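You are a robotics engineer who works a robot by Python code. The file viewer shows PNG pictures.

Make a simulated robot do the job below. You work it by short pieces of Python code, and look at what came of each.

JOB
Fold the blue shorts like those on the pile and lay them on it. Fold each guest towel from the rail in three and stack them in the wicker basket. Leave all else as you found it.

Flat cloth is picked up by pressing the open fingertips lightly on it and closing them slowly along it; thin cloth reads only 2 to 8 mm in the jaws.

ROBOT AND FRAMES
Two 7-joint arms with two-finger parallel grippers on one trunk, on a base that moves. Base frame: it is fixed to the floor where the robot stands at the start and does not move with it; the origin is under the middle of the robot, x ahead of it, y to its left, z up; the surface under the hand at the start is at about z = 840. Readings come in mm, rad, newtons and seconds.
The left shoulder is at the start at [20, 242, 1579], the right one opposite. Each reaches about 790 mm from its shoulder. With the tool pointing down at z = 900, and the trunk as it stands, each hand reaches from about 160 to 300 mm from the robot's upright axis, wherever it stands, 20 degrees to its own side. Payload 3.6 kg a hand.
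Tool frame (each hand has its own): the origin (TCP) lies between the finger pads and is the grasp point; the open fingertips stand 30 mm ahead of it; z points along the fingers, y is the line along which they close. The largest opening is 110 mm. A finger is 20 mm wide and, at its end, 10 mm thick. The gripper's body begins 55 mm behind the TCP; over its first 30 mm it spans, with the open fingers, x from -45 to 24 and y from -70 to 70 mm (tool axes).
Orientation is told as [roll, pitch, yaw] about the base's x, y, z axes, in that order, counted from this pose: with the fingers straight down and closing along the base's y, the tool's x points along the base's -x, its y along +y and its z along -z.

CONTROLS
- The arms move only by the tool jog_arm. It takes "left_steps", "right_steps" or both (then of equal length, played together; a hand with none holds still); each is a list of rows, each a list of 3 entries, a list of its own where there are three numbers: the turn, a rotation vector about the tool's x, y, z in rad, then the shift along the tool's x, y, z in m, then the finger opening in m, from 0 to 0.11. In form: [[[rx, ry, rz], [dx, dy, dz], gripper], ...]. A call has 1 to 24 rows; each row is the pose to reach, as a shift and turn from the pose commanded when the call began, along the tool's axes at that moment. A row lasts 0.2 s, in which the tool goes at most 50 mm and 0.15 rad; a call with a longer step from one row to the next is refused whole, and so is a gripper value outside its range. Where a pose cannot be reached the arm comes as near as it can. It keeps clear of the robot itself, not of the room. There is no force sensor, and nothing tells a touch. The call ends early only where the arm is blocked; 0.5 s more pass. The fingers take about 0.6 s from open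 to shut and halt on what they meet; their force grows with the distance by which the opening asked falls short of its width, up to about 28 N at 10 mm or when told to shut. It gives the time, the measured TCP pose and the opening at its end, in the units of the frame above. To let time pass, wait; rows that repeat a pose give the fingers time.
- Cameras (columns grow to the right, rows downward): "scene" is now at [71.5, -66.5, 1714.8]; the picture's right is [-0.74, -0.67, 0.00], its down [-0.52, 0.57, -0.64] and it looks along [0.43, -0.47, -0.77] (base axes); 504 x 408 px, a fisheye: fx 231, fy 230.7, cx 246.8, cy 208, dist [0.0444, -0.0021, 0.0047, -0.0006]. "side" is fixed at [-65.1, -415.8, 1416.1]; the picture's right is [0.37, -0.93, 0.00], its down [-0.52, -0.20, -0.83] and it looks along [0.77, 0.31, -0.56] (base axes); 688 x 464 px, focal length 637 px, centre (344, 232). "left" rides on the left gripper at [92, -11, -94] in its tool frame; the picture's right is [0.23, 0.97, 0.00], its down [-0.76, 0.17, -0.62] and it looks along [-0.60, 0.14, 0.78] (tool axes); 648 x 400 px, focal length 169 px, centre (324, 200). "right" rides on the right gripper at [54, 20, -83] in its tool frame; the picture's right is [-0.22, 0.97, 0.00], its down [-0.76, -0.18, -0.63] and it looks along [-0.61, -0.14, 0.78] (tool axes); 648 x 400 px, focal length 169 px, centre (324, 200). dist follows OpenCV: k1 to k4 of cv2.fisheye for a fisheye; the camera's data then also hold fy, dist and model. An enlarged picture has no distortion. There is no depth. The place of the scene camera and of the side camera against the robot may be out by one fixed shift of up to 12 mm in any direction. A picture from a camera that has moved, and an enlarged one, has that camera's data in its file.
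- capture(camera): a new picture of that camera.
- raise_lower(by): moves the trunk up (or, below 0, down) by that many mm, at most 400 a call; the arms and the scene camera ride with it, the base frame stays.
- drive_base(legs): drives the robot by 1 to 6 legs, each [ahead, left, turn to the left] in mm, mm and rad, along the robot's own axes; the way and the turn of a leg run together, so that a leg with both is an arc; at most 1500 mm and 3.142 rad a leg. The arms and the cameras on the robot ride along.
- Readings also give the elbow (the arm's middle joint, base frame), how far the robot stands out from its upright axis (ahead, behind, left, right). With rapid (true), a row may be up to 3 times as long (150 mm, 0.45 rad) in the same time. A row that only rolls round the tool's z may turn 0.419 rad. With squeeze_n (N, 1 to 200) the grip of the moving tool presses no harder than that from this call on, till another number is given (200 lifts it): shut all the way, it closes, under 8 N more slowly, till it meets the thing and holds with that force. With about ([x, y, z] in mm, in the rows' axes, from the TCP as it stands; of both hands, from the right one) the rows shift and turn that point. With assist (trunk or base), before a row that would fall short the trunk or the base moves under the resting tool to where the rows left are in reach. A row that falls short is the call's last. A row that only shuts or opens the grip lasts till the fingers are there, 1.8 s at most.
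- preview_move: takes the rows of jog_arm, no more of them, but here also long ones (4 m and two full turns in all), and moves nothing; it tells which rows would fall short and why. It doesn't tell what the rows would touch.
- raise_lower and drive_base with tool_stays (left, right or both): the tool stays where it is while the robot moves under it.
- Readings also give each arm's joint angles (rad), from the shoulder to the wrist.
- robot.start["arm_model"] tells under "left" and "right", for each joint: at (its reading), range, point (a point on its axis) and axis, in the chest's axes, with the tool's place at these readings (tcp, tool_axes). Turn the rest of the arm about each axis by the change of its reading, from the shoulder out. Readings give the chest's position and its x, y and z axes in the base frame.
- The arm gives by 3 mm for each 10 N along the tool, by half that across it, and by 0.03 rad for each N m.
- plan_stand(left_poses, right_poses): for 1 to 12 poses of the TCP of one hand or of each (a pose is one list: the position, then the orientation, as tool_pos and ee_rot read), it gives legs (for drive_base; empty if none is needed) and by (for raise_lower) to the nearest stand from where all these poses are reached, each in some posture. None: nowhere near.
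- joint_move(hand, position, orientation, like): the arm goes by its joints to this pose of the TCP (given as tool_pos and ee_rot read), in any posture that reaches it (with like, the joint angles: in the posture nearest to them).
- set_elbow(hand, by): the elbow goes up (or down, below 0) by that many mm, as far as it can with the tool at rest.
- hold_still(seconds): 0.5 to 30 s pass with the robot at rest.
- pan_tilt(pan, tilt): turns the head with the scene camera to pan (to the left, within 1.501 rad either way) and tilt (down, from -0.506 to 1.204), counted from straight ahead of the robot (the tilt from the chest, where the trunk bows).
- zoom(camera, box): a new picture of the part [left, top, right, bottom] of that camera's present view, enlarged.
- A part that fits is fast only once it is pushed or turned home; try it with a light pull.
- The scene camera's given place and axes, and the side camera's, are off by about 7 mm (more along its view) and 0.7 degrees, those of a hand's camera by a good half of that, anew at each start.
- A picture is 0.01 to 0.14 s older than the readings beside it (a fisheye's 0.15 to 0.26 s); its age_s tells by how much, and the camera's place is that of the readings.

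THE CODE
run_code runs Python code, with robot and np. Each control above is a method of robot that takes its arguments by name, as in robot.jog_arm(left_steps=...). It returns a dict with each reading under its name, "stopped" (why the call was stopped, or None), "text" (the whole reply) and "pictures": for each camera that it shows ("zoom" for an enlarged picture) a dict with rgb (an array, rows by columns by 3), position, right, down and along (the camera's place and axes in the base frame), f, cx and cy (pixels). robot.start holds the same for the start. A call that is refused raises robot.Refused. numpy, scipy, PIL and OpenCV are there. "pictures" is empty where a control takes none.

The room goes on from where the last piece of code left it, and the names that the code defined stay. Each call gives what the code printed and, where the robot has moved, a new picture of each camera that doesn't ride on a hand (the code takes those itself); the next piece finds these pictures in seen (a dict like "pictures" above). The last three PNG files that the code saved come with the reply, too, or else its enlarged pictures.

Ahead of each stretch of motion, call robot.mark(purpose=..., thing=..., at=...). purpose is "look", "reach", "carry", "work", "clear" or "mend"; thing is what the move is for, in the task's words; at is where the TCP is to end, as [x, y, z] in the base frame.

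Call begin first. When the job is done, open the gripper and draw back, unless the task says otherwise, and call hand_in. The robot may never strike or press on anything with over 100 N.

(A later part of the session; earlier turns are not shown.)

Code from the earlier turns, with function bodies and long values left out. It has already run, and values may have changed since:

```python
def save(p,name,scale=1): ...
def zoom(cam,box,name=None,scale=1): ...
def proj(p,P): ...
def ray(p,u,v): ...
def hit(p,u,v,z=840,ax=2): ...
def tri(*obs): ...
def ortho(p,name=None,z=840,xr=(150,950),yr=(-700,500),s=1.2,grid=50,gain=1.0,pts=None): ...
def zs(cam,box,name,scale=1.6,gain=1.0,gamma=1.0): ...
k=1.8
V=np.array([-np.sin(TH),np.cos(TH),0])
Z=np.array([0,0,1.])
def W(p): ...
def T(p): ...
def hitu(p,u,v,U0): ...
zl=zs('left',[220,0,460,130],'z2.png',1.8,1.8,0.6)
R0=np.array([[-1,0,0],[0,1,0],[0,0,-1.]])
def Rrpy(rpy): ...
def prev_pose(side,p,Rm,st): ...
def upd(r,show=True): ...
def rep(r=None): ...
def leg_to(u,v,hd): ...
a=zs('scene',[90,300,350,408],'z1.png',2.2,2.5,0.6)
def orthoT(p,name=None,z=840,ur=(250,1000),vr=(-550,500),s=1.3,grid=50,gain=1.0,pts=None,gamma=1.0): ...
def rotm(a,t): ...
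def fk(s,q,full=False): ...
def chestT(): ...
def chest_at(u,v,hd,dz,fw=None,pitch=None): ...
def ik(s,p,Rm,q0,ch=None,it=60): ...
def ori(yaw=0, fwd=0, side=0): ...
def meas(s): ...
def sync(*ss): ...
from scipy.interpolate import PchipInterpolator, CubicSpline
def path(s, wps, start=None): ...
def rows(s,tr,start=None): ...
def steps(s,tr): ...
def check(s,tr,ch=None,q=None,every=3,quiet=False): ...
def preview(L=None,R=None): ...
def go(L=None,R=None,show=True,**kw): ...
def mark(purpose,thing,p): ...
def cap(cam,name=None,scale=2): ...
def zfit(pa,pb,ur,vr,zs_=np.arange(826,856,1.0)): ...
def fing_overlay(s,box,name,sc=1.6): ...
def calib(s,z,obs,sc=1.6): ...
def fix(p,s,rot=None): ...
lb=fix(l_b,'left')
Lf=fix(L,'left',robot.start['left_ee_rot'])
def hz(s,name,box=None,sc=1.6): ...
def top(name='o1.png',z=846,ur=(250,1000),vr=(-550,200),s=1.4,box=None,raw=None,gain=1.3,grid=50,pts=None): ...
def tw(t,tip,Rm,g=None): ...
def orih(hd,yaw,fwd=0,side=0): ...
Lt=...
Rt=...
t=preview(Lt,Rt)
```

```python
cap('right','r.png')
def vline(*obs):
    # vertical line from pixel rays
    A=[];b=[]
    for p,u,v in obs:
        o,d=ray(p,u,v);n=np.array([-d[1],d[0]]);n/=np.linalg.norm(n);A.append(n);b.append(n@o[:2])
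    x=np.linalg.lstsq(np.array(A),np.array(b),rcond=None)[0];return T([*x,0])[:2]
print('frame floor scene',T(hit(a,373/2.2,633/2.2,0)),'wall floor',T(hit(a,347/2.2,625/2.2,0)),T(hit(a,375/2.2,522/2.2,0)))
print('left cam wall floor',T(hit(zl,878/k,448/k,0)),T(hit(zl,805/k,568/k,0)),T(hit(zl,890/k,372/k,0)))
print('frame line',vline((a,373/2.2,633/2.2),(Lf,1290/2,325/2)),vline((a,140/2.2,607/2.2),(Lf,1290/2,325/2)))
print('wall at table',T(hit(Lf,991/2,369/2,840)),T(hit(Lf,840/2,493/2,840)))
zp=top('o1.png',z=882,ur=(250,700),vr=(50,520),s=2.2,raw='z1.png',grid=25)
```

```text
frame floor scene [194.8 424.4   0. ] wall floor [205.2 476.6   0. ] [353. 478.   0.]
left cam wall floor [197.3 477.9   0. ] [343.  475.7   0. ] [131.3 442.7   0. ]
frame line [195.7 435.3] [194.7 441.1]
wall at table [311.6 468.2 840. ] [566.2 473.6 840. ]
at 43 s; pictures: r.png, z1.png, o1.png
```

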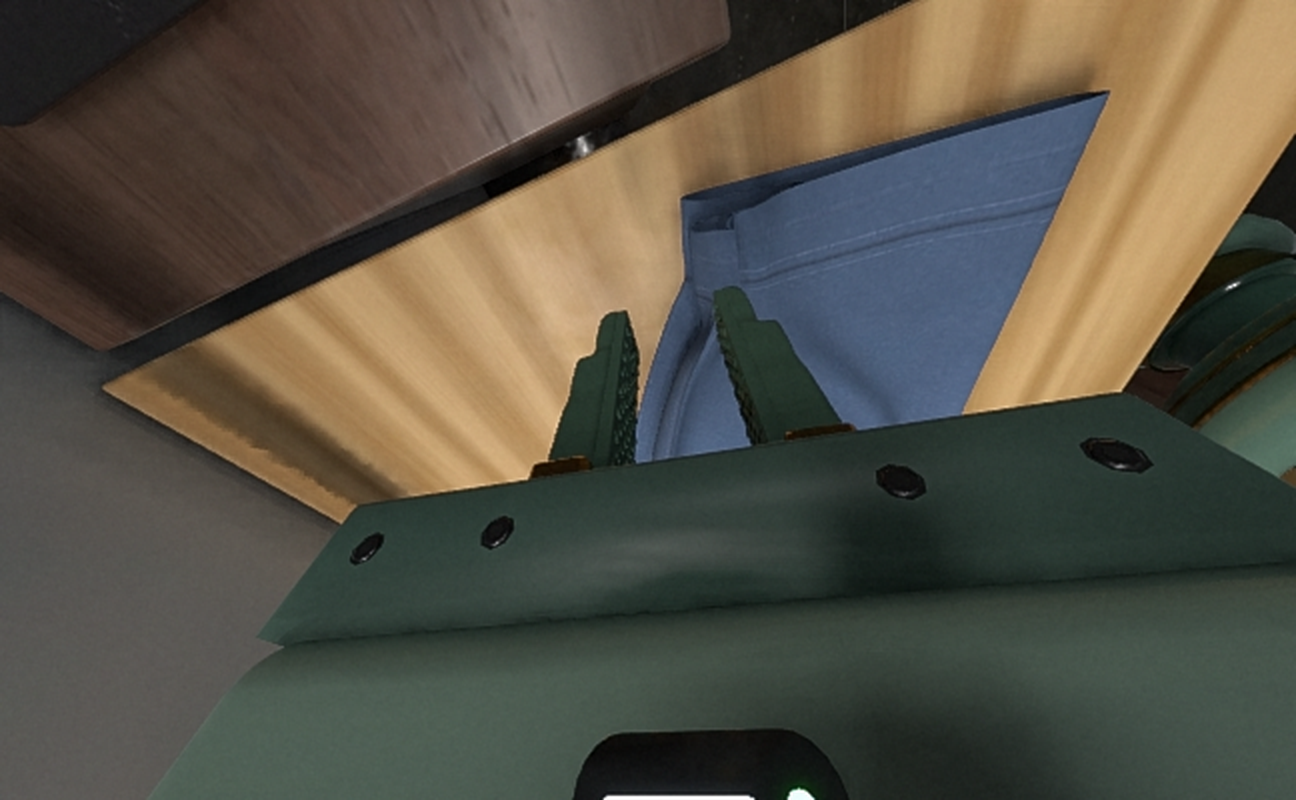

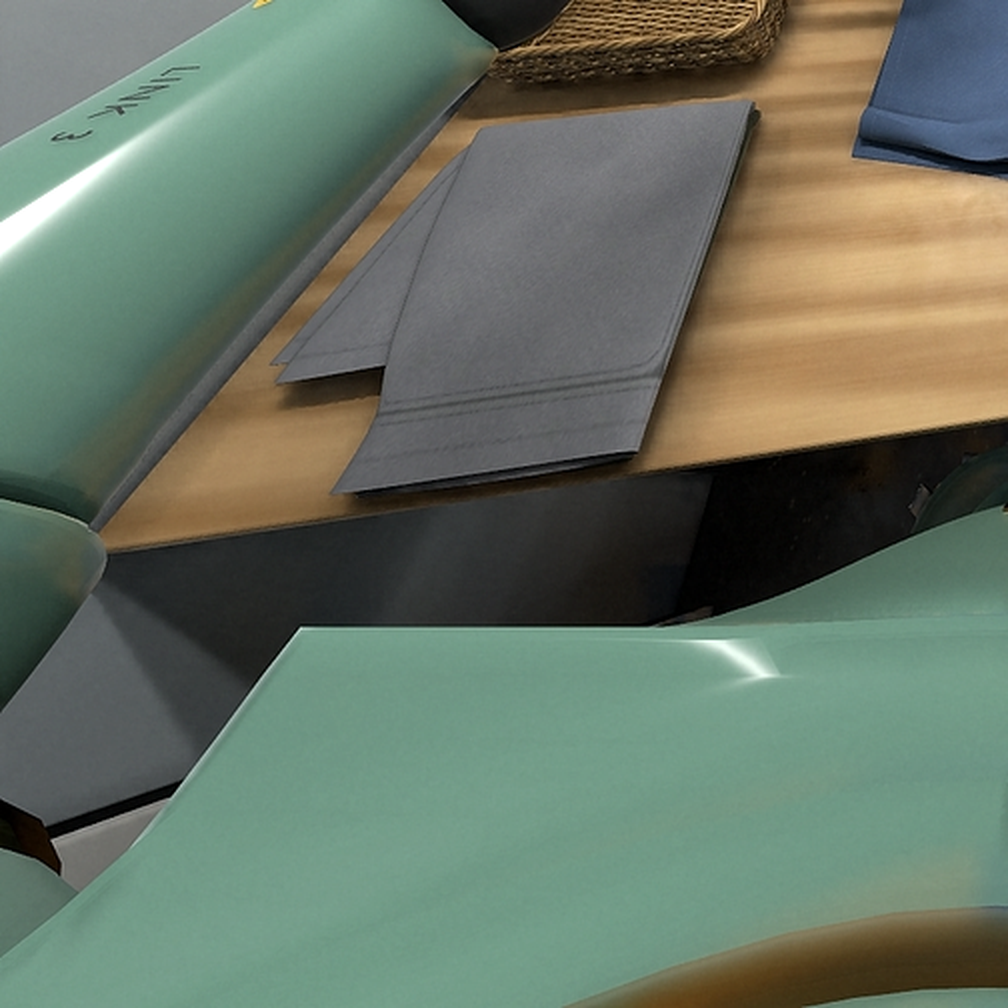

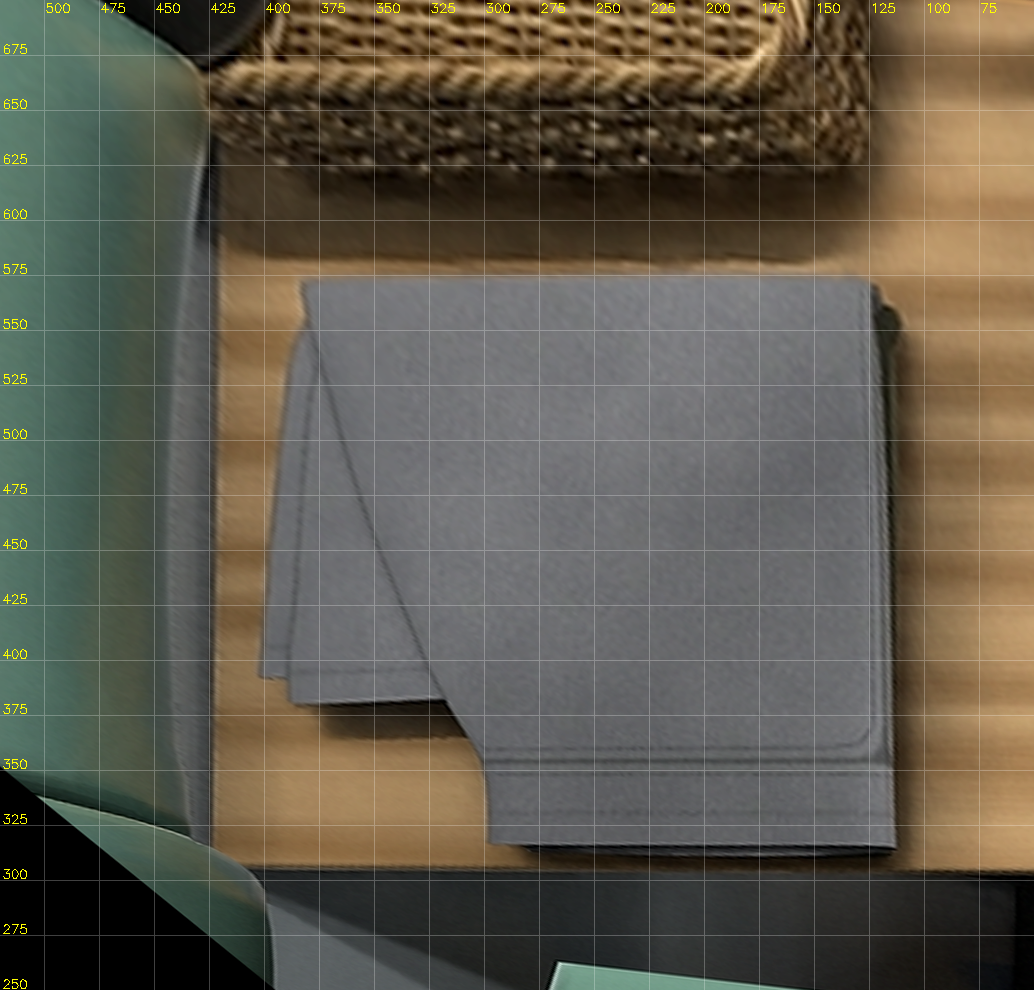

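```python
print('far R',T(tri((zp,750/2,102/2),(Lf,639/2,455/2))[0]),'near R',T(tri((zp,637/2,454/2),(Lf,739/2,261/2),(lb,575/2,52/2))[0]),'waist out',T(tri((zp,331/2,493/2),(Lf,895/2,335/2))[0]),'hem',T(tri((zp,277/2,383/2),(Lf,910/2,406/2))[0]))
def chest_at(u,v,hd,dz):
    pitch=np.interp(-dz,[0,150,300,372,450,550,650],[0,0.5,4.45,7.5,12,19,29]);fw=335*np.sin(np.radians(pitch))
    Rz=rotm(Z,np.radians(hd))
    return np.array([u,v,1578.5+dz])+Rz@np.array([fw,0,0]), Rz@rotm(np.array([0,1.,0]),np.radians(pitch))
def pori(hd,tilt,vee,yaw): return rotm(Z,np.radians(hd))@rotm(np.array([1.,0,0]),np.radians(tilt))@rotm(np.array([0,-1.,0]),np.radians(vee))@rotm(Z,np.radians(yaw))@R0
SP=143
def pair(c,hd,tilt,sp=None):
    sp=sp or SP; e=rotm(Z,np.radians(hd))[:,0]; c=np.array(c,float)
    RL=pori(hd,tilt,-4,180);RR=pori(hd,tilt,16,0)
    return (c+e*sp/2-30*RL[:,2],RL),(c-e*sp/2-30*RR[:,2],RR)
def pairpath(wps,start):
    # wps: (row, centre, hd, tilt, opening)
    ts=np.array([0]+[w[0] for w in wps],float);vals=np.array([[*start[0],start[1],start[2]]]+[[*w[1],w[2],w[3]] for w in wps],float);gs=[start[3]]+[w[4] for w in wps]
    tt=np.arange(1,int(ts[-1])+1);t2=np.r_[-1,ts,ts[-1]+1];v2=np.concatenate([vals[:1],vals,vals[-1:]])
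    X=0.6*PchipInterpolator(t2,v2,axis=0)(tt)+0.4*PchipInterpolator(ts,vals,axis=0)(tt);G=np.interp(tt,ts,gs)
    L_=[];R_=[]
    for x,g in zip(X,G):
        a_,b_=pair(x[:3],x[3],x[4]);L_.append((*a_,g));R_.append((*b_,g))
    return L_,R_
ch=chest_at(75,-200,-30,-372)
(pl,RL),(pr,RR)=pair([523,-427,843],-7.5,6)
ql,e,er,el,wr=ik('left',pl,RL,[1.5,.3,-1.4,1,1.7,-1.6,-1.4],ch);print('L',e,er,el.round(),ql.round(2))
qr,e,er,el,wr=ik('right',pr,RR,[1.0,.7,-1.,1.8,2,-2.2,1.2],ch);print('R',e,er,el.round(),qr.round(2))
L1,R1=pairpath([(16,[470,-320,1060],-7.5,-10,0)],([523,-427,843],-7.5,6,0))
ql,_=check('left',L1,ch,ql,4);qr,_=check('right',R1,ch,qr,4)
ch=chest_at(75,-200,-30,-110)
print('raised');L2,R2=pairpath([(20,[450,-300,1335],42,-50,0)],([470,-320,1322],-7.5,-10,0))
ql,_=check('left',L2,ch,ql,4);qr,_=check('right',R2,ch,qr,4)
c=np.array([35,-55,0])+rotm(Z,np.radians(48))@np.array([450-75,-300+200,1335]);print('after drive',c)
ch=chest_at(35,-55,18,-110)
L3,R3=pairpath([(6,[400,220,1310],90,-55,0),(14,[560,220,1200],90,-55,0),(20,[620,220,1110],90,-55,0),(26,[520,220,1060],90,-50,0),(34,[375,220,905],90,-45,0)],(c,90,-50,0))
ql,_=check('left',L3,ch,ql,4);qr,_=check('right',R3,ch,qr,4)
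```

```text
far R [576.8 131.9 871.4] near R [315.9 118.9 871. ] waist out [315.9 291.3 884.2] hem [392.5 442.1 831.4]
L 0.18541465292593287 4.91538077327686e-05 [ 493. -200. 1116.] [ 1.4  -0.01 -1.48  0.72  1.91 -1.86 -1.42]
R 0.035861344288774036 1.214441870322532e-05 [ 161. -593.  976.] [ 0.82  0.26 -1.06  1.85  1.31 -2.02  1.48]
   l 4 [ 585. -417.  915.] err 0.0 0.0 elb [ 527. -149. 1130.] q [ 1.45  0.18 -1.47  1.09  2.   -1.92 -1.23]
   l 8 [ 570. -382.  981.] err 0.0 0.0 elb [ 553.  -90. 1159.] q [ 1.54  0.39 -1.43  1.45  2.12 -1.96 -1.07]
   l 12 [ 554. -347. 1048.] err 0.0 0.0 elb [ 563.  -40. 1191.] q [ 1.64  0.56 -1.38  1.69  2.26 -1.97 -0.97]
   l 16 [ 544. -324. 1089.] err 0.1 0.0 elb [ 564.  -11. 1212.] q [ 1.7   0.65 -1.35  1.8   2.35 -1.98 -0.93]
   r 4 [ 433. -397.  914.] err 0.0 0.0 elb [ 190. -595. 1000.] q [ 0.94  0.22 -1.14  1.94  1.48 -2.22  1.75]
   r 8 [ 418. -362.  980.] err 0.0 0.0 elb [ 248. -600. 1080.] q [ 1.27  0.15 -1.33  2.01  1.83 -2.36  2.15]
   r 12 [ 402. -327. 1047.] err 0.0 0.0 elb [ 290. -577. 1179.] q [ 1.61  0.02 -1.42  2.    2.14 -2.36  2.38]
   r 16 [ 392. -305. 1088.] err 0.2 0.0 elb [ 300. -551. 1239.] q [ 1.8  -0.07 -1.43  1.96  2.31 -2.34  2.44]
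raised
   l 4 [ 541. -310. 1353.] err 0.2 0.0 elb [ 527.   22. 1467.] q [ 1.54  0.69 -1.31  1.74  2.25 -1.86 -0.98]
   l 8 [ 532. -286. 1354.] err 0.0 0.0 elb [ 519.   74. 1453.] q [ 1.47  0.85 -1.24  1.97  2.06 -1.66 -0.83]
   l 12 [ 518. -262. 1355.] err 0.0 0.0 elb [ 501.  124. 1443.] q [ 1.38  1.02 -1.19  2.24  1.78 -1.47 -0.59]
   l 16 [ 501. -244. 1355.] err 0.0 0.0 elb [ 486.  153. 1437.] q [ 1.31  1.12 -1.19  2.46  1.46 -1.43 -0.25]
   l 17 [ 497. -240. 1354.] err 4.8 0.01 elb [ 484.  156. 1436.] q [ 1.3   1.13 -1.19  2.49  1.4  -1.44 -0.17]
   l 18 [ 494. -237. 1354.] err 18.6 0.05 elb [ 483.  157. 1433.] q [ 1.28  1.13 -1.19  2.49  1.34 -1.47 -0.09]
   l 19 [ 491. -235. 1354.] err 29.8 0.08 elb [ 482.  158. 1431.] q [ 1.26  1.14 -1.18  2.49  1.3  -1.5  -0.04]
   l 20 [ 489. -234. 1354.] err 38.2 0.1 elb [ 481.  159. 1428.] q [ 1.24  1.14 -1.17  2.49  1.27 -1.52  0.01]
   r 4 [ 387. -309. 1352.] err 0.0 0.0 elb [ 263. -537. 1495.] q [ 1.65 -0.05 -1.44  1.88  2.27 -2.42  2.24]
   r 8 [ 382. -316. 1353.] err 0.0 0.0 elb [ 262. -534. 1509.] q [ 1.7  -0.05 -1.49  1.95  2.26 -2.46  2.11]
   r 12 [ 378. -324. 1354.] err 0.2 0.0 elb [ 260. -537. 1516.] q [ 1.73 -0.04 -1.55  2.06  2.17 -2.5   1.98]
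   r 16 [ 376. -332. 1354.] err 0.2 0.0 elb [ 257. -545. 1513.] q [ 1.72 -0.01 -1.6   2.18  2.03 -2.54  1.86]
   r 20 [ 376. -337. 1354.] err 0.1 0.0 elb [ 253. -555. 1505.] q [ 1.7   0.02 -1.63  2.26  1.89 -2.56  1.76]
after drive [ 360.23845993  156.76624892 1335.        ]
   l 1 [ 339.  239. 1353.] err 34.9 0.09 elb [  29.  489. 1427.] q [ 1.21  1.17 -1.15  2.49  1.24 -1.47 -0.04]
   l 2 [ 343.  252. 1350.] err 26.6 0.07 elb [  16.  490. 1426.] q [ 1.17  1.21 -1.13  2.49  1.19 -1.39 -0.11]
   l 3 [ 349.  266. 1345.] err 13.3 0.03 elb [   3.  492. 1426.] q [ 1.13  1.25 -1.12  2.49  1.14 -1.3  -0.18]
   l 4 [ 357.  280. 1340.] err 0.0 0.0 elb [  -5.  492. 1426.] q [ 1.1   1.27 -1.12  2.49  1.08 -1.21 -0.24]
   l 8 [ 407.  294. 1308.] err 0.0 0.0 elb [  24.  485. 1402.] q [ 1.04  1.16 -1.16  2.29  0.96 -1.09 -0.33]
   l 12 [ 499.  294. 1248.] err 0.0 0.0 elb [  94.  453. 1360.] q [ 1.02  0.88 -1.21  1.89  0.84 -0.94 -0.48]
   l 16 [ 563.  294. 1186.] err 0.0 0.0 elb [ 141.  414. 1333.] q [ 1.    0.67 -1.26  1.51  0.76 -0.73 -0.63]
   l 20 [ 595.  294. 1127.] err 0.0 0.0 elb [ 171.  378. 1314.] q [ 0.98  0.51 -1.31  1.19  0.72 -0.52 -0.76]
   l 24 [ 538.  294. 1097.] err 0.0 0.0 elb [ 127.  399. 1296.] q [ 0.85  0.63 -1.26  1.4   0.62 -0.6  -0.65]
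   l 28 [ 458.  294. 1047.] err 0.0 0.0 elb [  69.  414. 1277.] q [ 0.65  0.75 -1.22  1.58  0.46 -0.62 -0.54]
   l 32 [378. 294. 957.] err 0.0 0.0 elb [  15.  398. 1244.] q [ 0.37  0.76 -1.13  1.51  0.15 -0.47 -0.46]
   l 34 [354. 294. 926.] err 0.0 0.0 elb [   0.  386. 1231.] q [ 0.28  0.73 -1.09  1.44  0.04 -0.39 -0.45]
   r 4 [ 358.  127. 1339.] err 0.0 0.0 elb [ 409. -135. 1463.] q [ 1.56 -0.06 -1.64  2.05  1.68 -2.57  1.59]
   r 8 [ 407.  140. 1308.] err 0.1 0.0 elb [ 403. -159. 1369.] q [ 1.24  0.   -1.5   1.92  1.23 -2.47  1.16]
   r 12 [ 500.  140. 1248.] err 0.0 0.0 elb [ 409. -196. 1351.] q [ 1.19  0.12 -1.53  1.69  0.81 -1.9   0.74]
   r 16 [ 564.  140. 1185.] err 0.0 0.0 elb [ 407. -196. 1347.] q [ 1.18  0.12 -1.63  1.4   0.63 -1.5   0.62]
   r 20 [ 596.  140. 1127.] err 0.0 0.0 elb [ 394. -179. 1331.] q [ 1.13  0.05 -1.71  1.13  0.49 -1.22  0.58]
   r 24 [ 539.  140. 1096.] err 0.0 0.0 elb [ 382. -184. 1307.] q [ 1.05  0.06 -1.71  1.25  0.49 -1.36  0.68]
   r 28 [ 459.  140. 1046.] err 0.0 0.0 elb [ 352. -181. 1269.] q [ 0.9   0.02 -1.74  1.31  0.44 -1.49  0.8 ]
   r 32 [379. 140. 957.] err 0.0 0.0 elb [ 292. -160. 1228.] q [ 0.7  -0.11 -1.84  1.09  0.27 -1.41  0.93]
   r 34 [355. 140. 925.] err 0.0 0.0 elb [ 265. -148. 1217.] q [ 0.63 -0.17 -1.88  0.95  0.2  -1.33  0.97]
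at 43 s; pictures: none, as the robot has not moved
```

```python
rc=fix(cap('right'),'right')
print(T(hit(rc,1109/2,92/2,848)),T(hit(rc,682/2,198/2,843)),T(hit(rc,735/2,212/2,852)),T(hit(rc,965/2,412/2,848)))
(pl,RL),(pr,RR)=pair([521,-427,890],-7.5,6)
Rt=path('right',[(16,pr,RR,66)])
check('right',Rt,every=4);preview(None,Rt)
print(leg_to(75,-200,-30))
```

```text
[ 415.2 -445.   848. ] [ 602.2 -474.4  843. ] [ 581.2 -461.1  852. ] [ 438.3 -256.5  848. ]
   r 4 [ 592. -443.  940.] err 0.0 0.0 elb [ 356. -615. 1133.] q [ 1.37  0.76 -1.33  1.58  2.02 -1.9   0.15]
   r 8 [ 535. -434.  932.] err 0.0 0.0 elb [ 306. -653. 1132.] q [ 1.3   0.95 -1.35  1.94  1.84 -1.69  0.71]
   r 12 [ 478. -425.  924.] err 0.0 0.0 elb [ 263. -676. 1132.] q [ 1.21  1.1  -1.38  2.25  1.57 -1.57  1.37]
   r 16 [ 442. -420.  919.] err 0.0 0.0 elb [ 245. -682. 1130.] q [ 1.15  1.15 -1.41  2.42  1.4  -1.59  1.8 ]
right 16 max step (np.float64(15.4), np.float64(0.137))
every row is in reach
[-14.137528115357972, -61.87394836059112, -0.4115323899117629]
at 43 s; pictures: scene, side
```

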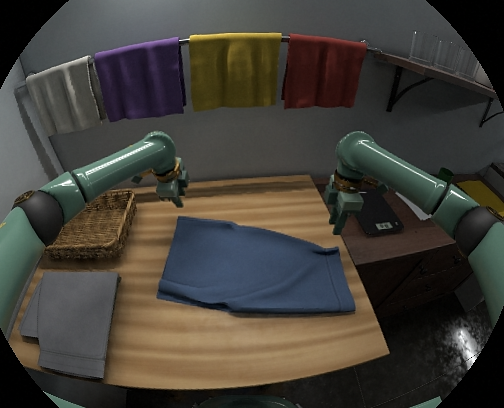

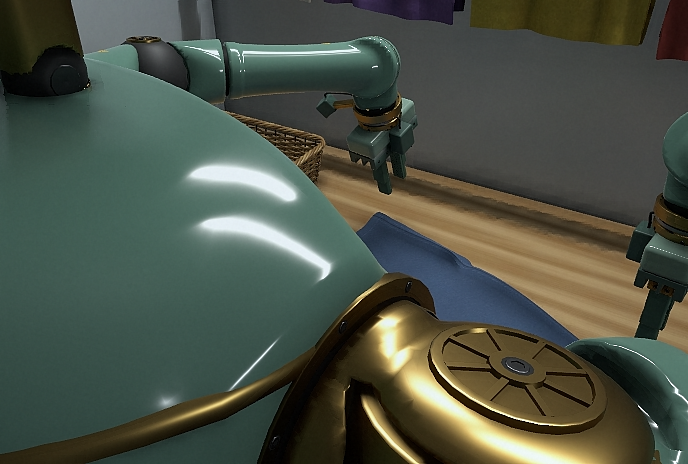

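```python
SP=150
(pl,RL),(pr,RR)=pair([514.5,-429,890],-7,6)
Rt=path('right',[(16,pr,RR,66)])
Lt=path('left',[(16,[640,-60,935],pori(16.6,6,-4,180),66)])
t=preview(Lt,Rt)
if 'every row' in t:
    mark('reach','blue shorts',[589,-437,873])
    go(Lt,Rt,show=False)
    r=upd(robot.drive_base(legs=[leg_to(75,-200,-30)],tool_stays='right'))
    sync()
    Lt=path('left',[(8,pl,RL,66)]);Rt=path('right',[(8,pr,RR,66)])
    check('left',Lt,every=4);preview(Lt,Rt)
    cap('right','r.png');cap('left','l.png')
```

```text
left 16 max step (np.float64(12.4), np.float64(0.102))
right 16 max step (np.float64(16.2), np.float64(0.137))
every row is in reach
t 51.5 base [  73.7 -202.4] -30.5 chest [ 112.4 -226.5 1207.9] pitch 7.4 out [620.0, 330.0, 420.0, 390.0]
  left [ 596.  -341.1  933.8] z [-0.06  0.11 -0.99] y [-0.14 -0.98 -0.11] open 66.3 elbow [ 556.2  -77.6 1148.1] q [ 1.5   0.46 -1.52  1.42  2.1  -1.98 -1.13]
  right [ 428.1 -426.6  918.4] z [ 0.29  0.06 -0.96] y [0.13 0.99 0.1 ] open 66.3 elbow [ 193.8 -664.4 1086. ] q [ 1.28  0.4  -1.47  1.96  1.51 -1.74  1.68]
   l 4 [ 593. -391.  927.] err 0.0 0.0 elb [ 542. -131. 1143.] q [ 1.49  0.28 -1.51  1.2   2.07 -1.97 -1.17]
   l 8 [ 591. -442.  920.] err 0.3 0.0 elb [ 514. -188. 1141.] q [ 1.48  0.08 -1.5   0.9   2.04 -1.95 -1.26]
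left 8 max step (np.float64(16.3), np.float64(0.003))
right 8 max step (np.float64(0.9), np.float64(0.001))
every row is in reach
at 52 s; pictures: scene, side, r.png, l.png
```

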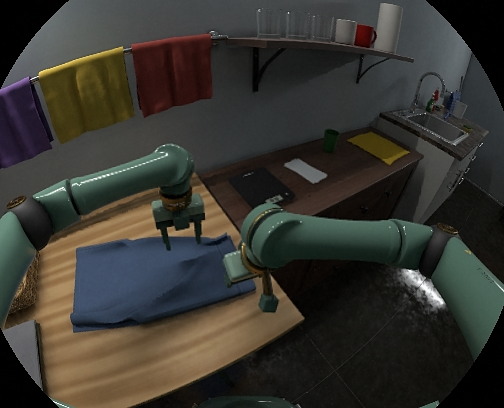

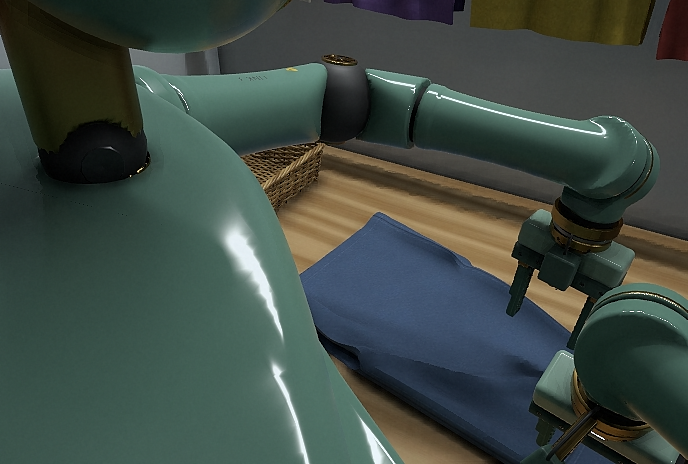

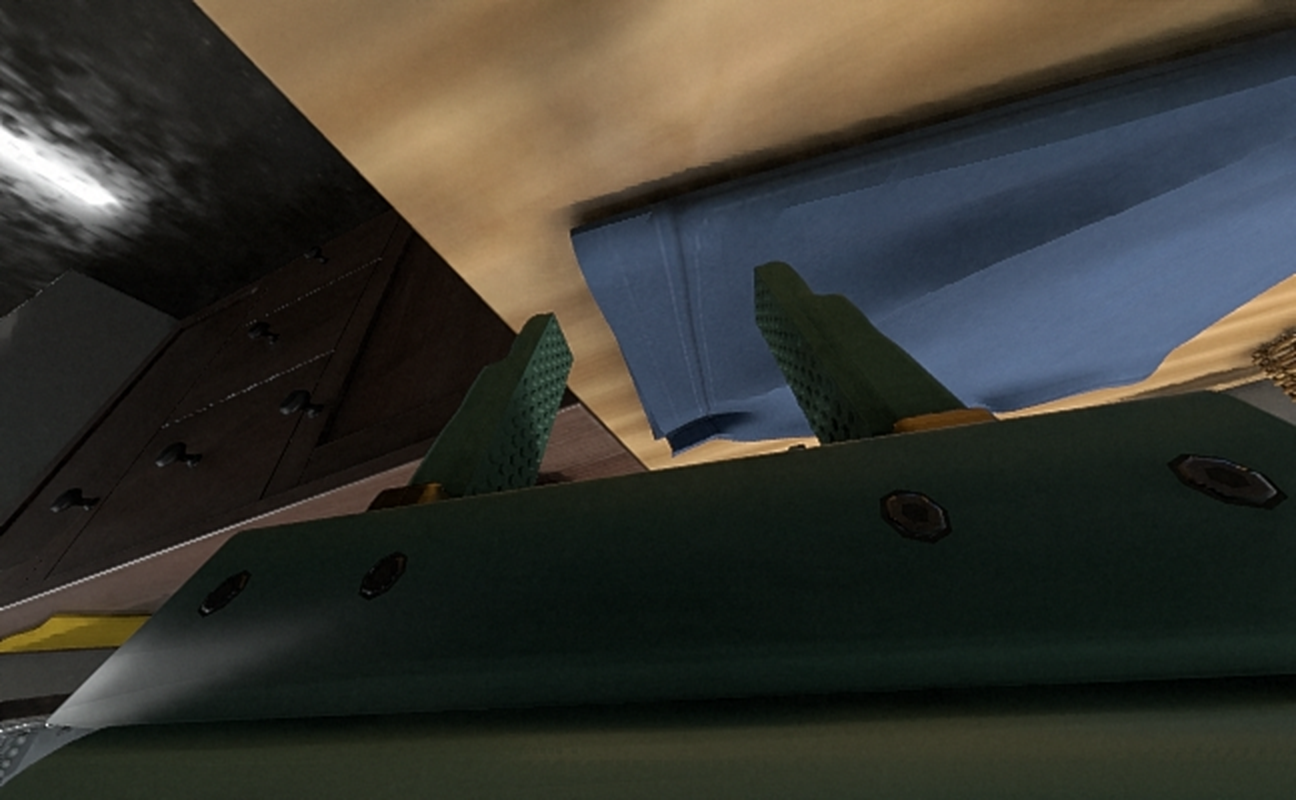

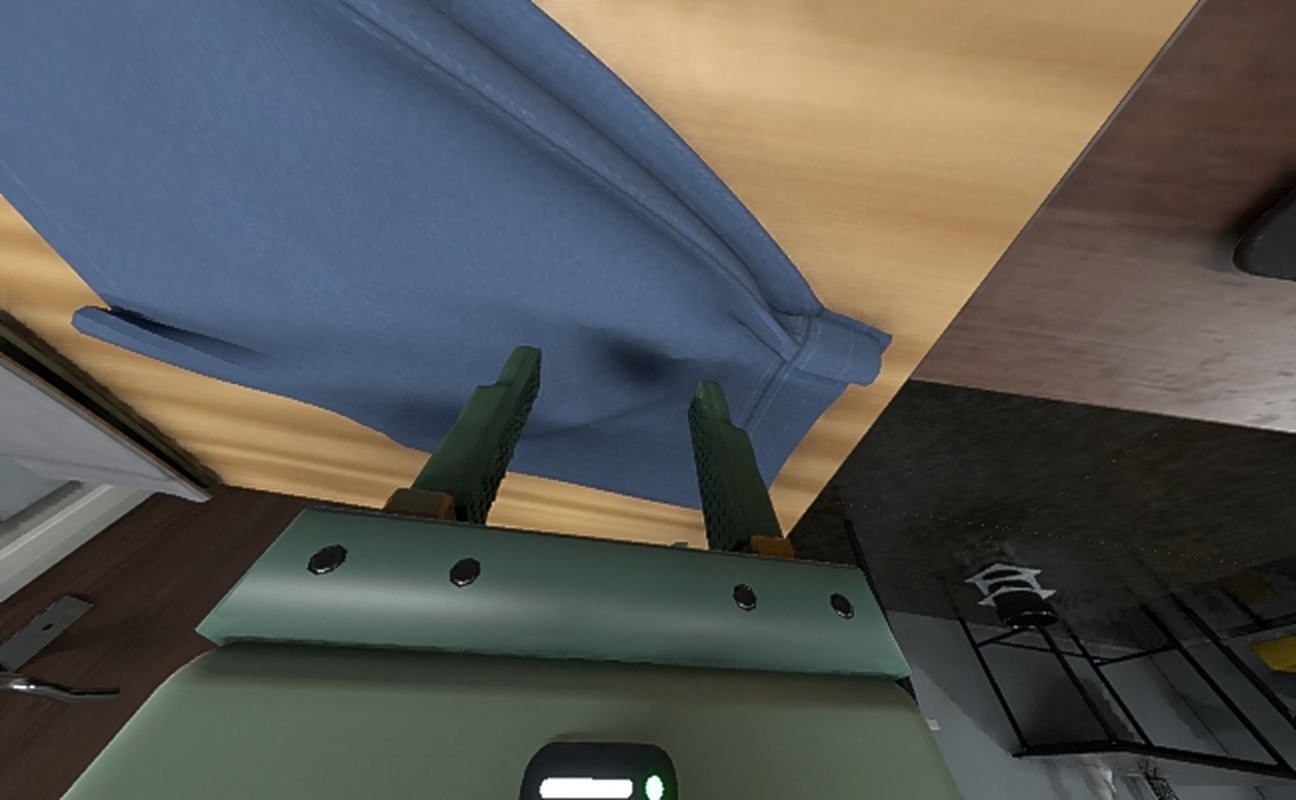

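```python
lc=fix(cap('left'),'left');rc2=fix(cap('right'),'right')
def hitv(p,u,v,V0):
    o,d=ray(p,u,v); t=(V0-o@V)/(d@V); return T(o+t*d)
print('plate',hitv(lc,75/2,602/2,440),hitv(lc,5/2,660/2,440),'lever',hitv(lc,115/2,692/2,390),hitv(lc,20/2,683/2,390))
zz1=zs('left',[360,130,470,215],'z1.png',1.6,1.3,0.7)
zz2=zs('right',[300,170,400,240],'z2.png',1.6,1.3,0.7)
print('outer bottom corner',T(hit(lc,891/2,336/2,844)),'seam',T(hit(lc,820/2,310/2,844)),'fold corner',T(hit(rc2,571/2,234/2,848)), T(tri((rc2,571/2,234/2),(rc,1109/2,92/2))[0]))
print('pleat top',T(tri((lc,872/2,385/2),(rc2,673/2,456/2))[0]))
orthoT(lc,'o1.png',850,(400,660),(-520,-320),4,20,1.3);
```

```text
plate [ 65.1 440.  932.2] [  62.4  440.  1000.3] lever [ -53.2  390.  1010.5] [  63.7  390.  1017.6]
outer bottom corner [ 603.4 -472.3  844. ] seam [ 612.2 -430.8  844. ] fold corner [ 418.9 -445.4  848. ] [ 417.8 -445.3  850.1]
pleat top [ 587.4 -459.3  868. ]
at 52 s; pictures: z1.png, z2.png, o1.png
```

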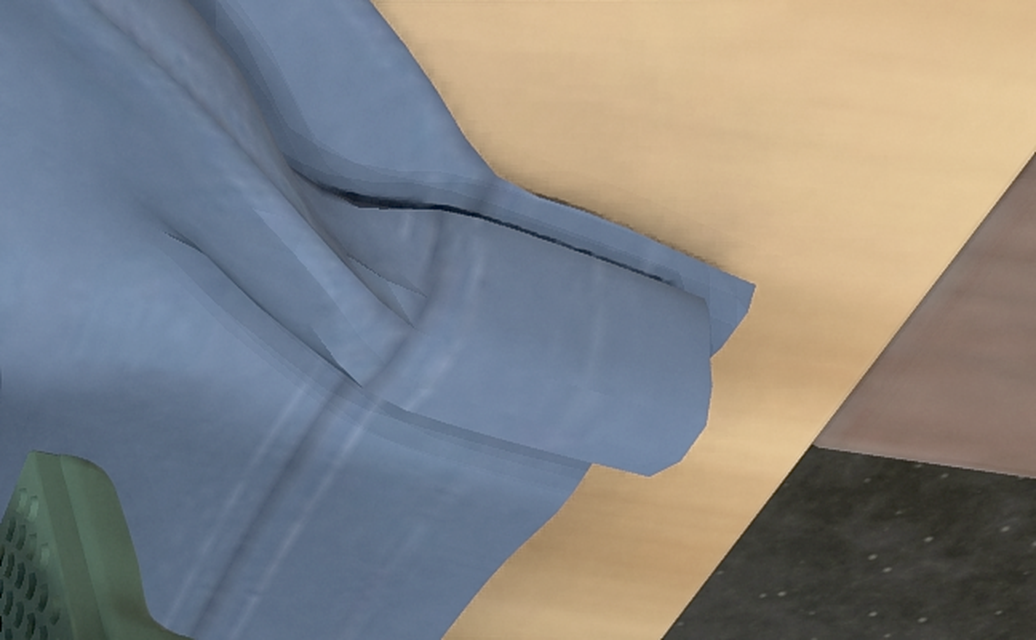

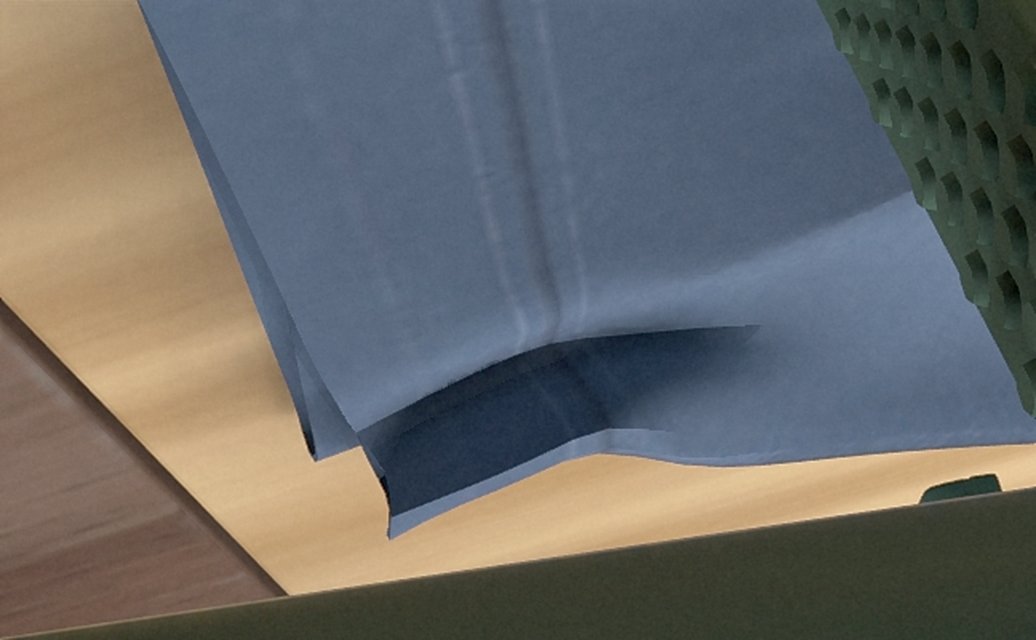

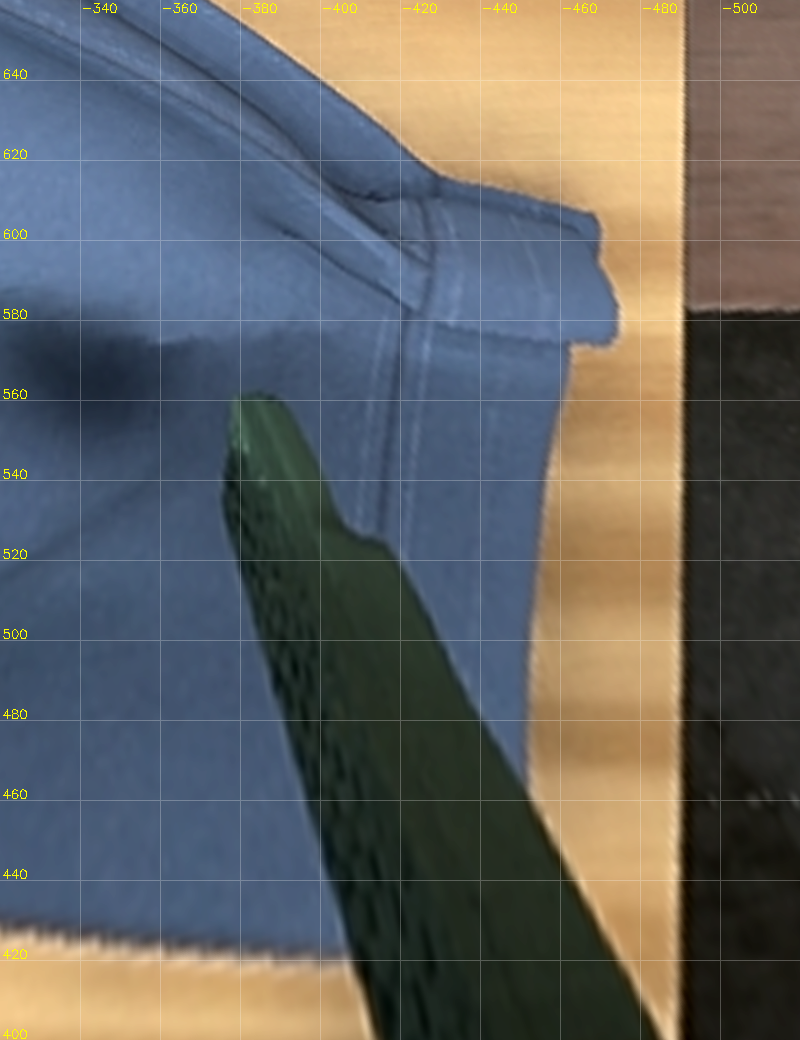

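```python
SP=123.5;VL=-7;VR=10
def pair(c,hd,tilt,sp=None):
    sp=sp or SP; e=rotm(Z,np.radians(hd))[:,0]; c=np.array(c,float)
    RL=pori(hd,tilt,VL,180);RR=pori(hd,tilt,VR,0)
    return (c+e*sp/2-30*RL[:,2],RL),(c-e*sp/2-30*RR[:,2],RR)
(pl,RL),(pr,RR)=pair([501,-431,843],-8.4,4)
Lt=path('left',[(7,pl+[2,4,38],RL,66),(12,pl,RL,66)]);Rt=path('right',[(7,pr+[0,0,32],RR,66),(12,pr,RR,66)])
t=preview(Lt,Rt)
if 'every row' in t:
    go(Lt,Rt);print(pl,pr)
    hz('left','z1.png');hz('right','z2.png');
```

```text
left 12 max step (np.float64(19.4), np.float64(0.012))
right 12 max step (np.float64(7.9), np.float64(0.022))
every row is in reach
t 54.9 base [  73.8 -202.4] -30.5 chest [ 112.5 -225.6 1207.8] pitch 7.4 out [650.0, 330.0, 310.0, 360.0]
  left [ 565.6 -442.4  875.5] z [-0.11  0.08 -0.99] y [-0.14 -0.99 -0.07] open 65.8 elbow [ 507.9 -183.  1111.2] q [ 1.39  0.08 -1.48  0.93  1.96 -1.86 -1.3 ]
  right [ 434.9 -423.7  872.7] z [ 0.18  0.04 -0.98] y [0.15 0.99 0.07] open 66.5 elbow [ 205.7 -644.9 1070.9] q [ 1.24  0.32 -1.51  1.79  1.53 -1.72  1.61]
[ 565.40099724 -442.60953149  872.70385077] [ 434.45781057 -423.25715426  872.47226432]
at 55 s; pictures: scene, side, z1.png, z2.png
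```

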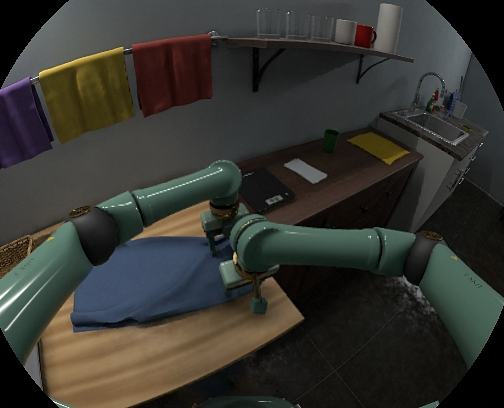

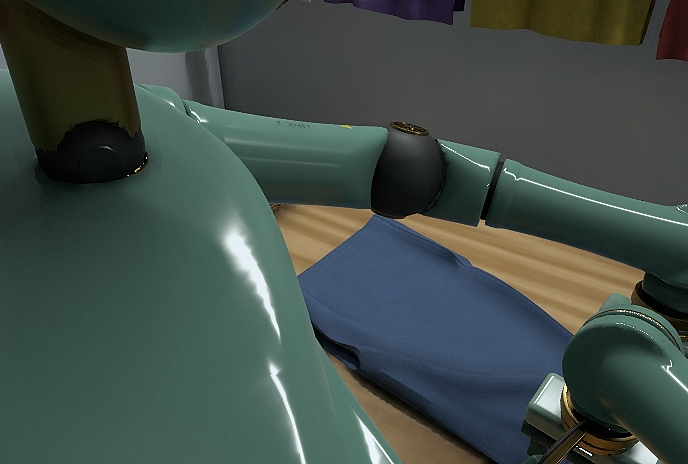

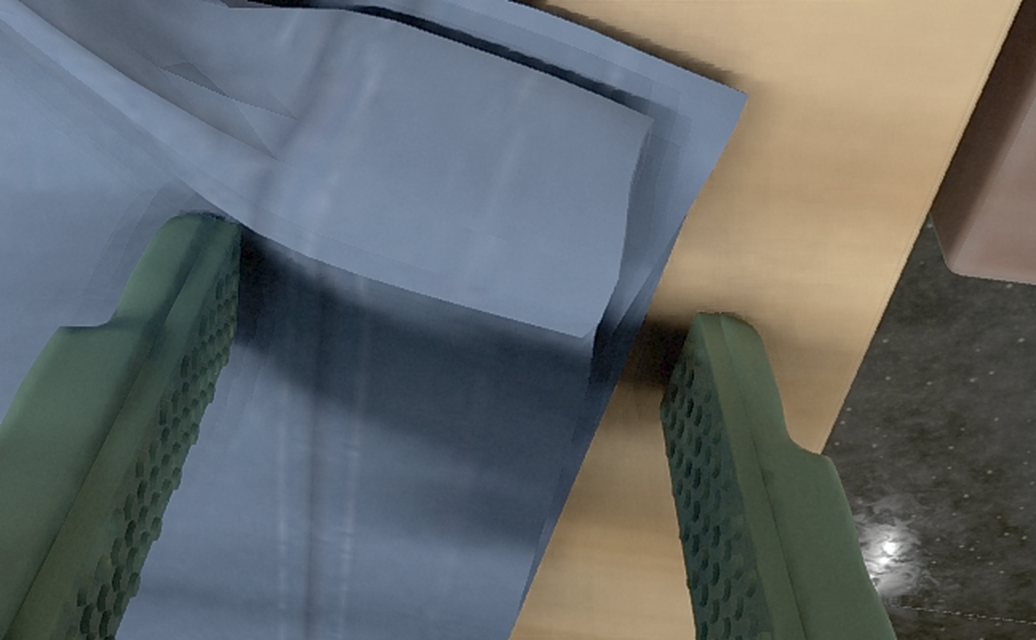

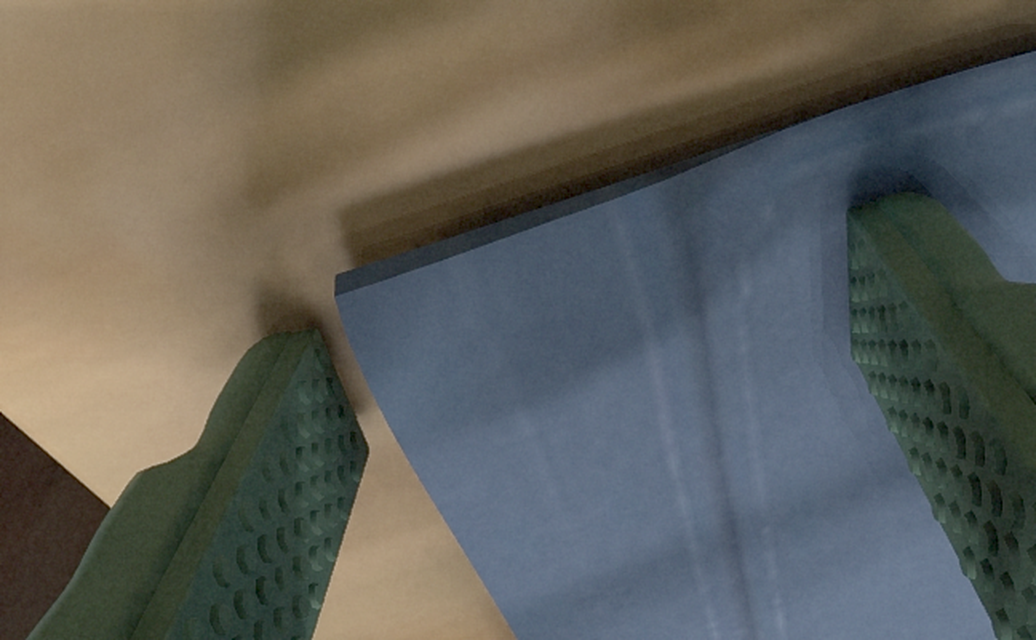

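```python
Lt=[];Rt=[]
for i in range(1,14):
    f=min(1,i/11); g=66*(1-f); tl=4+7*f**1.5
    (pl,RL),(pr,RR)=pair([501,-431,843],-8.4,tl)
    Lt.append((pl+[0,0,1.0],RL,g));Rt.append((pr+[0,0,-1.8],RR,g))
go(Lt,Rt)
hz('left','z1.png');hz('right','z2.png');top(None,raw='z3.png',ur=(350,750),vr=(-520,-150));
```

```text
t 57.8 base [  73.8 -202.4] -30.5 chest [ 111.7 -225.5 1208. ] pitch 7.4 out [650.0, 330.0, 300.0, 390.0]
  left [ 564.  -446.3  877.9] z [-0.09  0.2  -0.97] y [-0.14 -0.97 -0.19] open 9.2 elbow [ 485.4 -218.2 1117.9] q [ 1.41 -0.05 -1.51  0.73  2.02 -1.99 -1.3 ]
  right [ 434.1 -426.5  873.3] z [ 0.2   0.16 -0.97] y [0.14 0.97 0.19] open 8.4 elbow [ 186.2 -655.2 1061. ] q [ 1.19  0.39 -1.45  1.81  1.52 -1.61  1.5 ]
at 58 s; pictures: scene, side, z1.png, z2.png, z3.png
```

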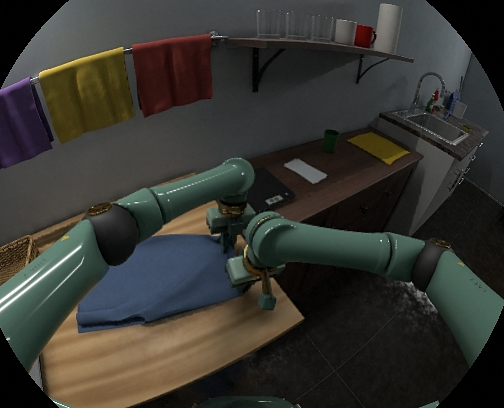

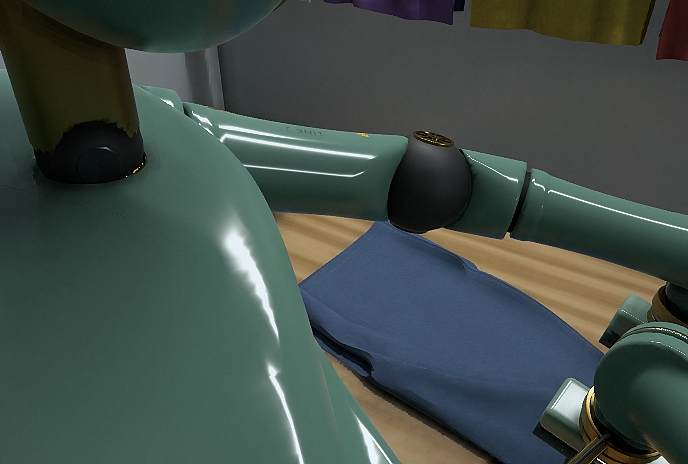

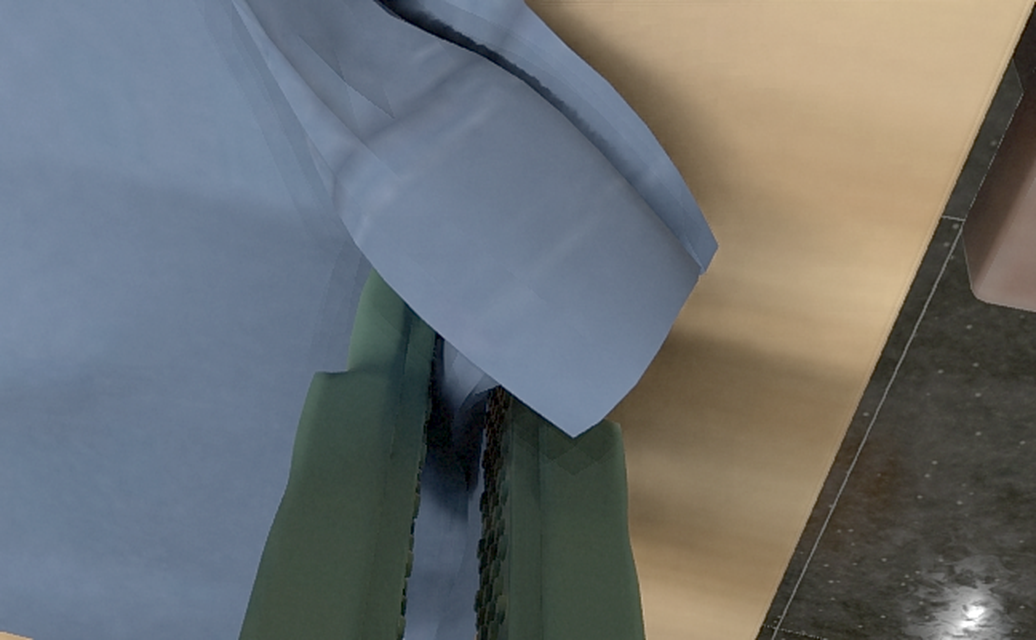

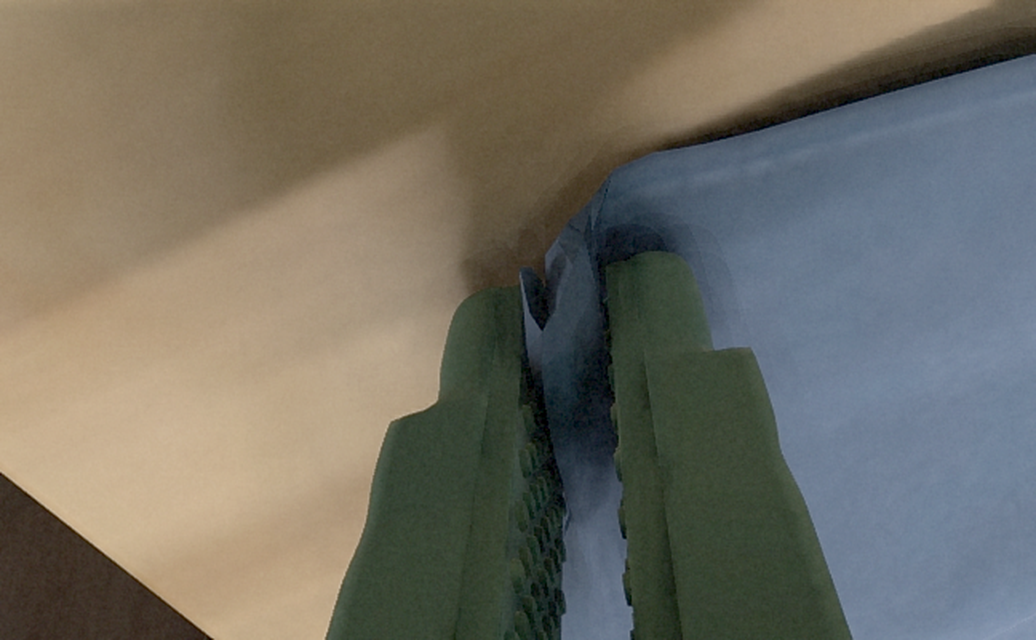

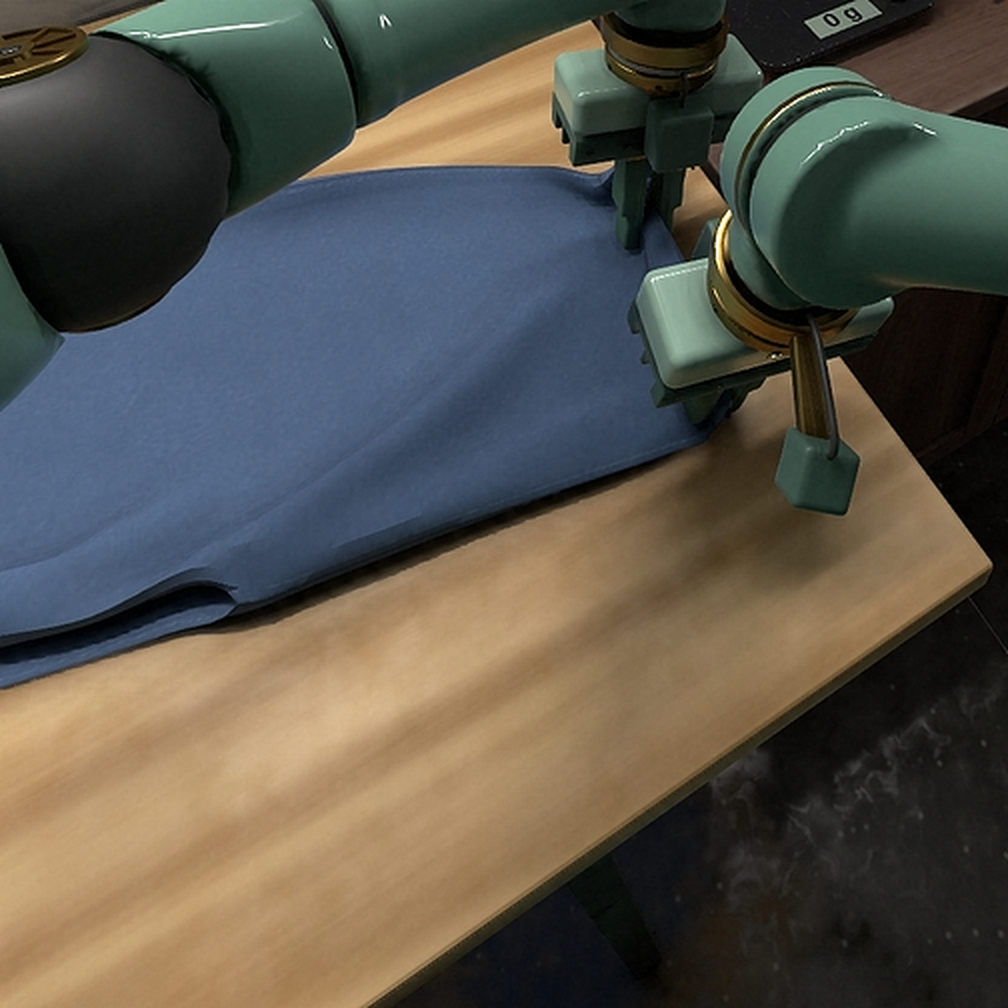

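```python
L1,R1=pairpath([(4,[500,-425,880],-8.4,8,0),(15,[480,-335,1060],-6,-10,0)],([501,-431,844],-8.4,11,0))
t=preview(L1,R1)
if 'every row' in t:
    mark('carry','blue shorts',[480,-335,1090])
    go(L1,R1)
    cap('left','l.png');cap('right','r.png');top(None,raw='z3.png',ur=(300,850),vr=(-520,50),z=950);
```

```text
left 15 max step (np.float64(22.9), np.float64(0.035))
right 15 max step (np.float64(22.6), np.float64(0.035))
every row is in reach
t 61.3 base [  73.8 -202.4] -30.5 chest [ 113.2 -226.1 1207.4] pitch 7.5 out [560.0, 330.0, 480.0, 300.0]
  left [ 544.8 -335.2 1089. ] z [-0.14 -0.16 -0.98] y [-0.11 -0.98  0.18] open 7.5 elbow [ 566.4  -22.4 1210.9] q [ 1.7   0.64 -1.35  1.76  2.39 -1.98 -0.94]
  right [ 414.6 -322.8 1088.6] z [ 0.15 -0.19 -0.97] y [ 0.1   0.98 -0.18] open 6.6 elbow [ 288.8 -559.1 1278.2] q [ 1.93 -0.05 -1.54  1.81  2.31 -2.07  2.11]
at 62 s; pictures: scene, side, l.png, r.png, z3.png
```

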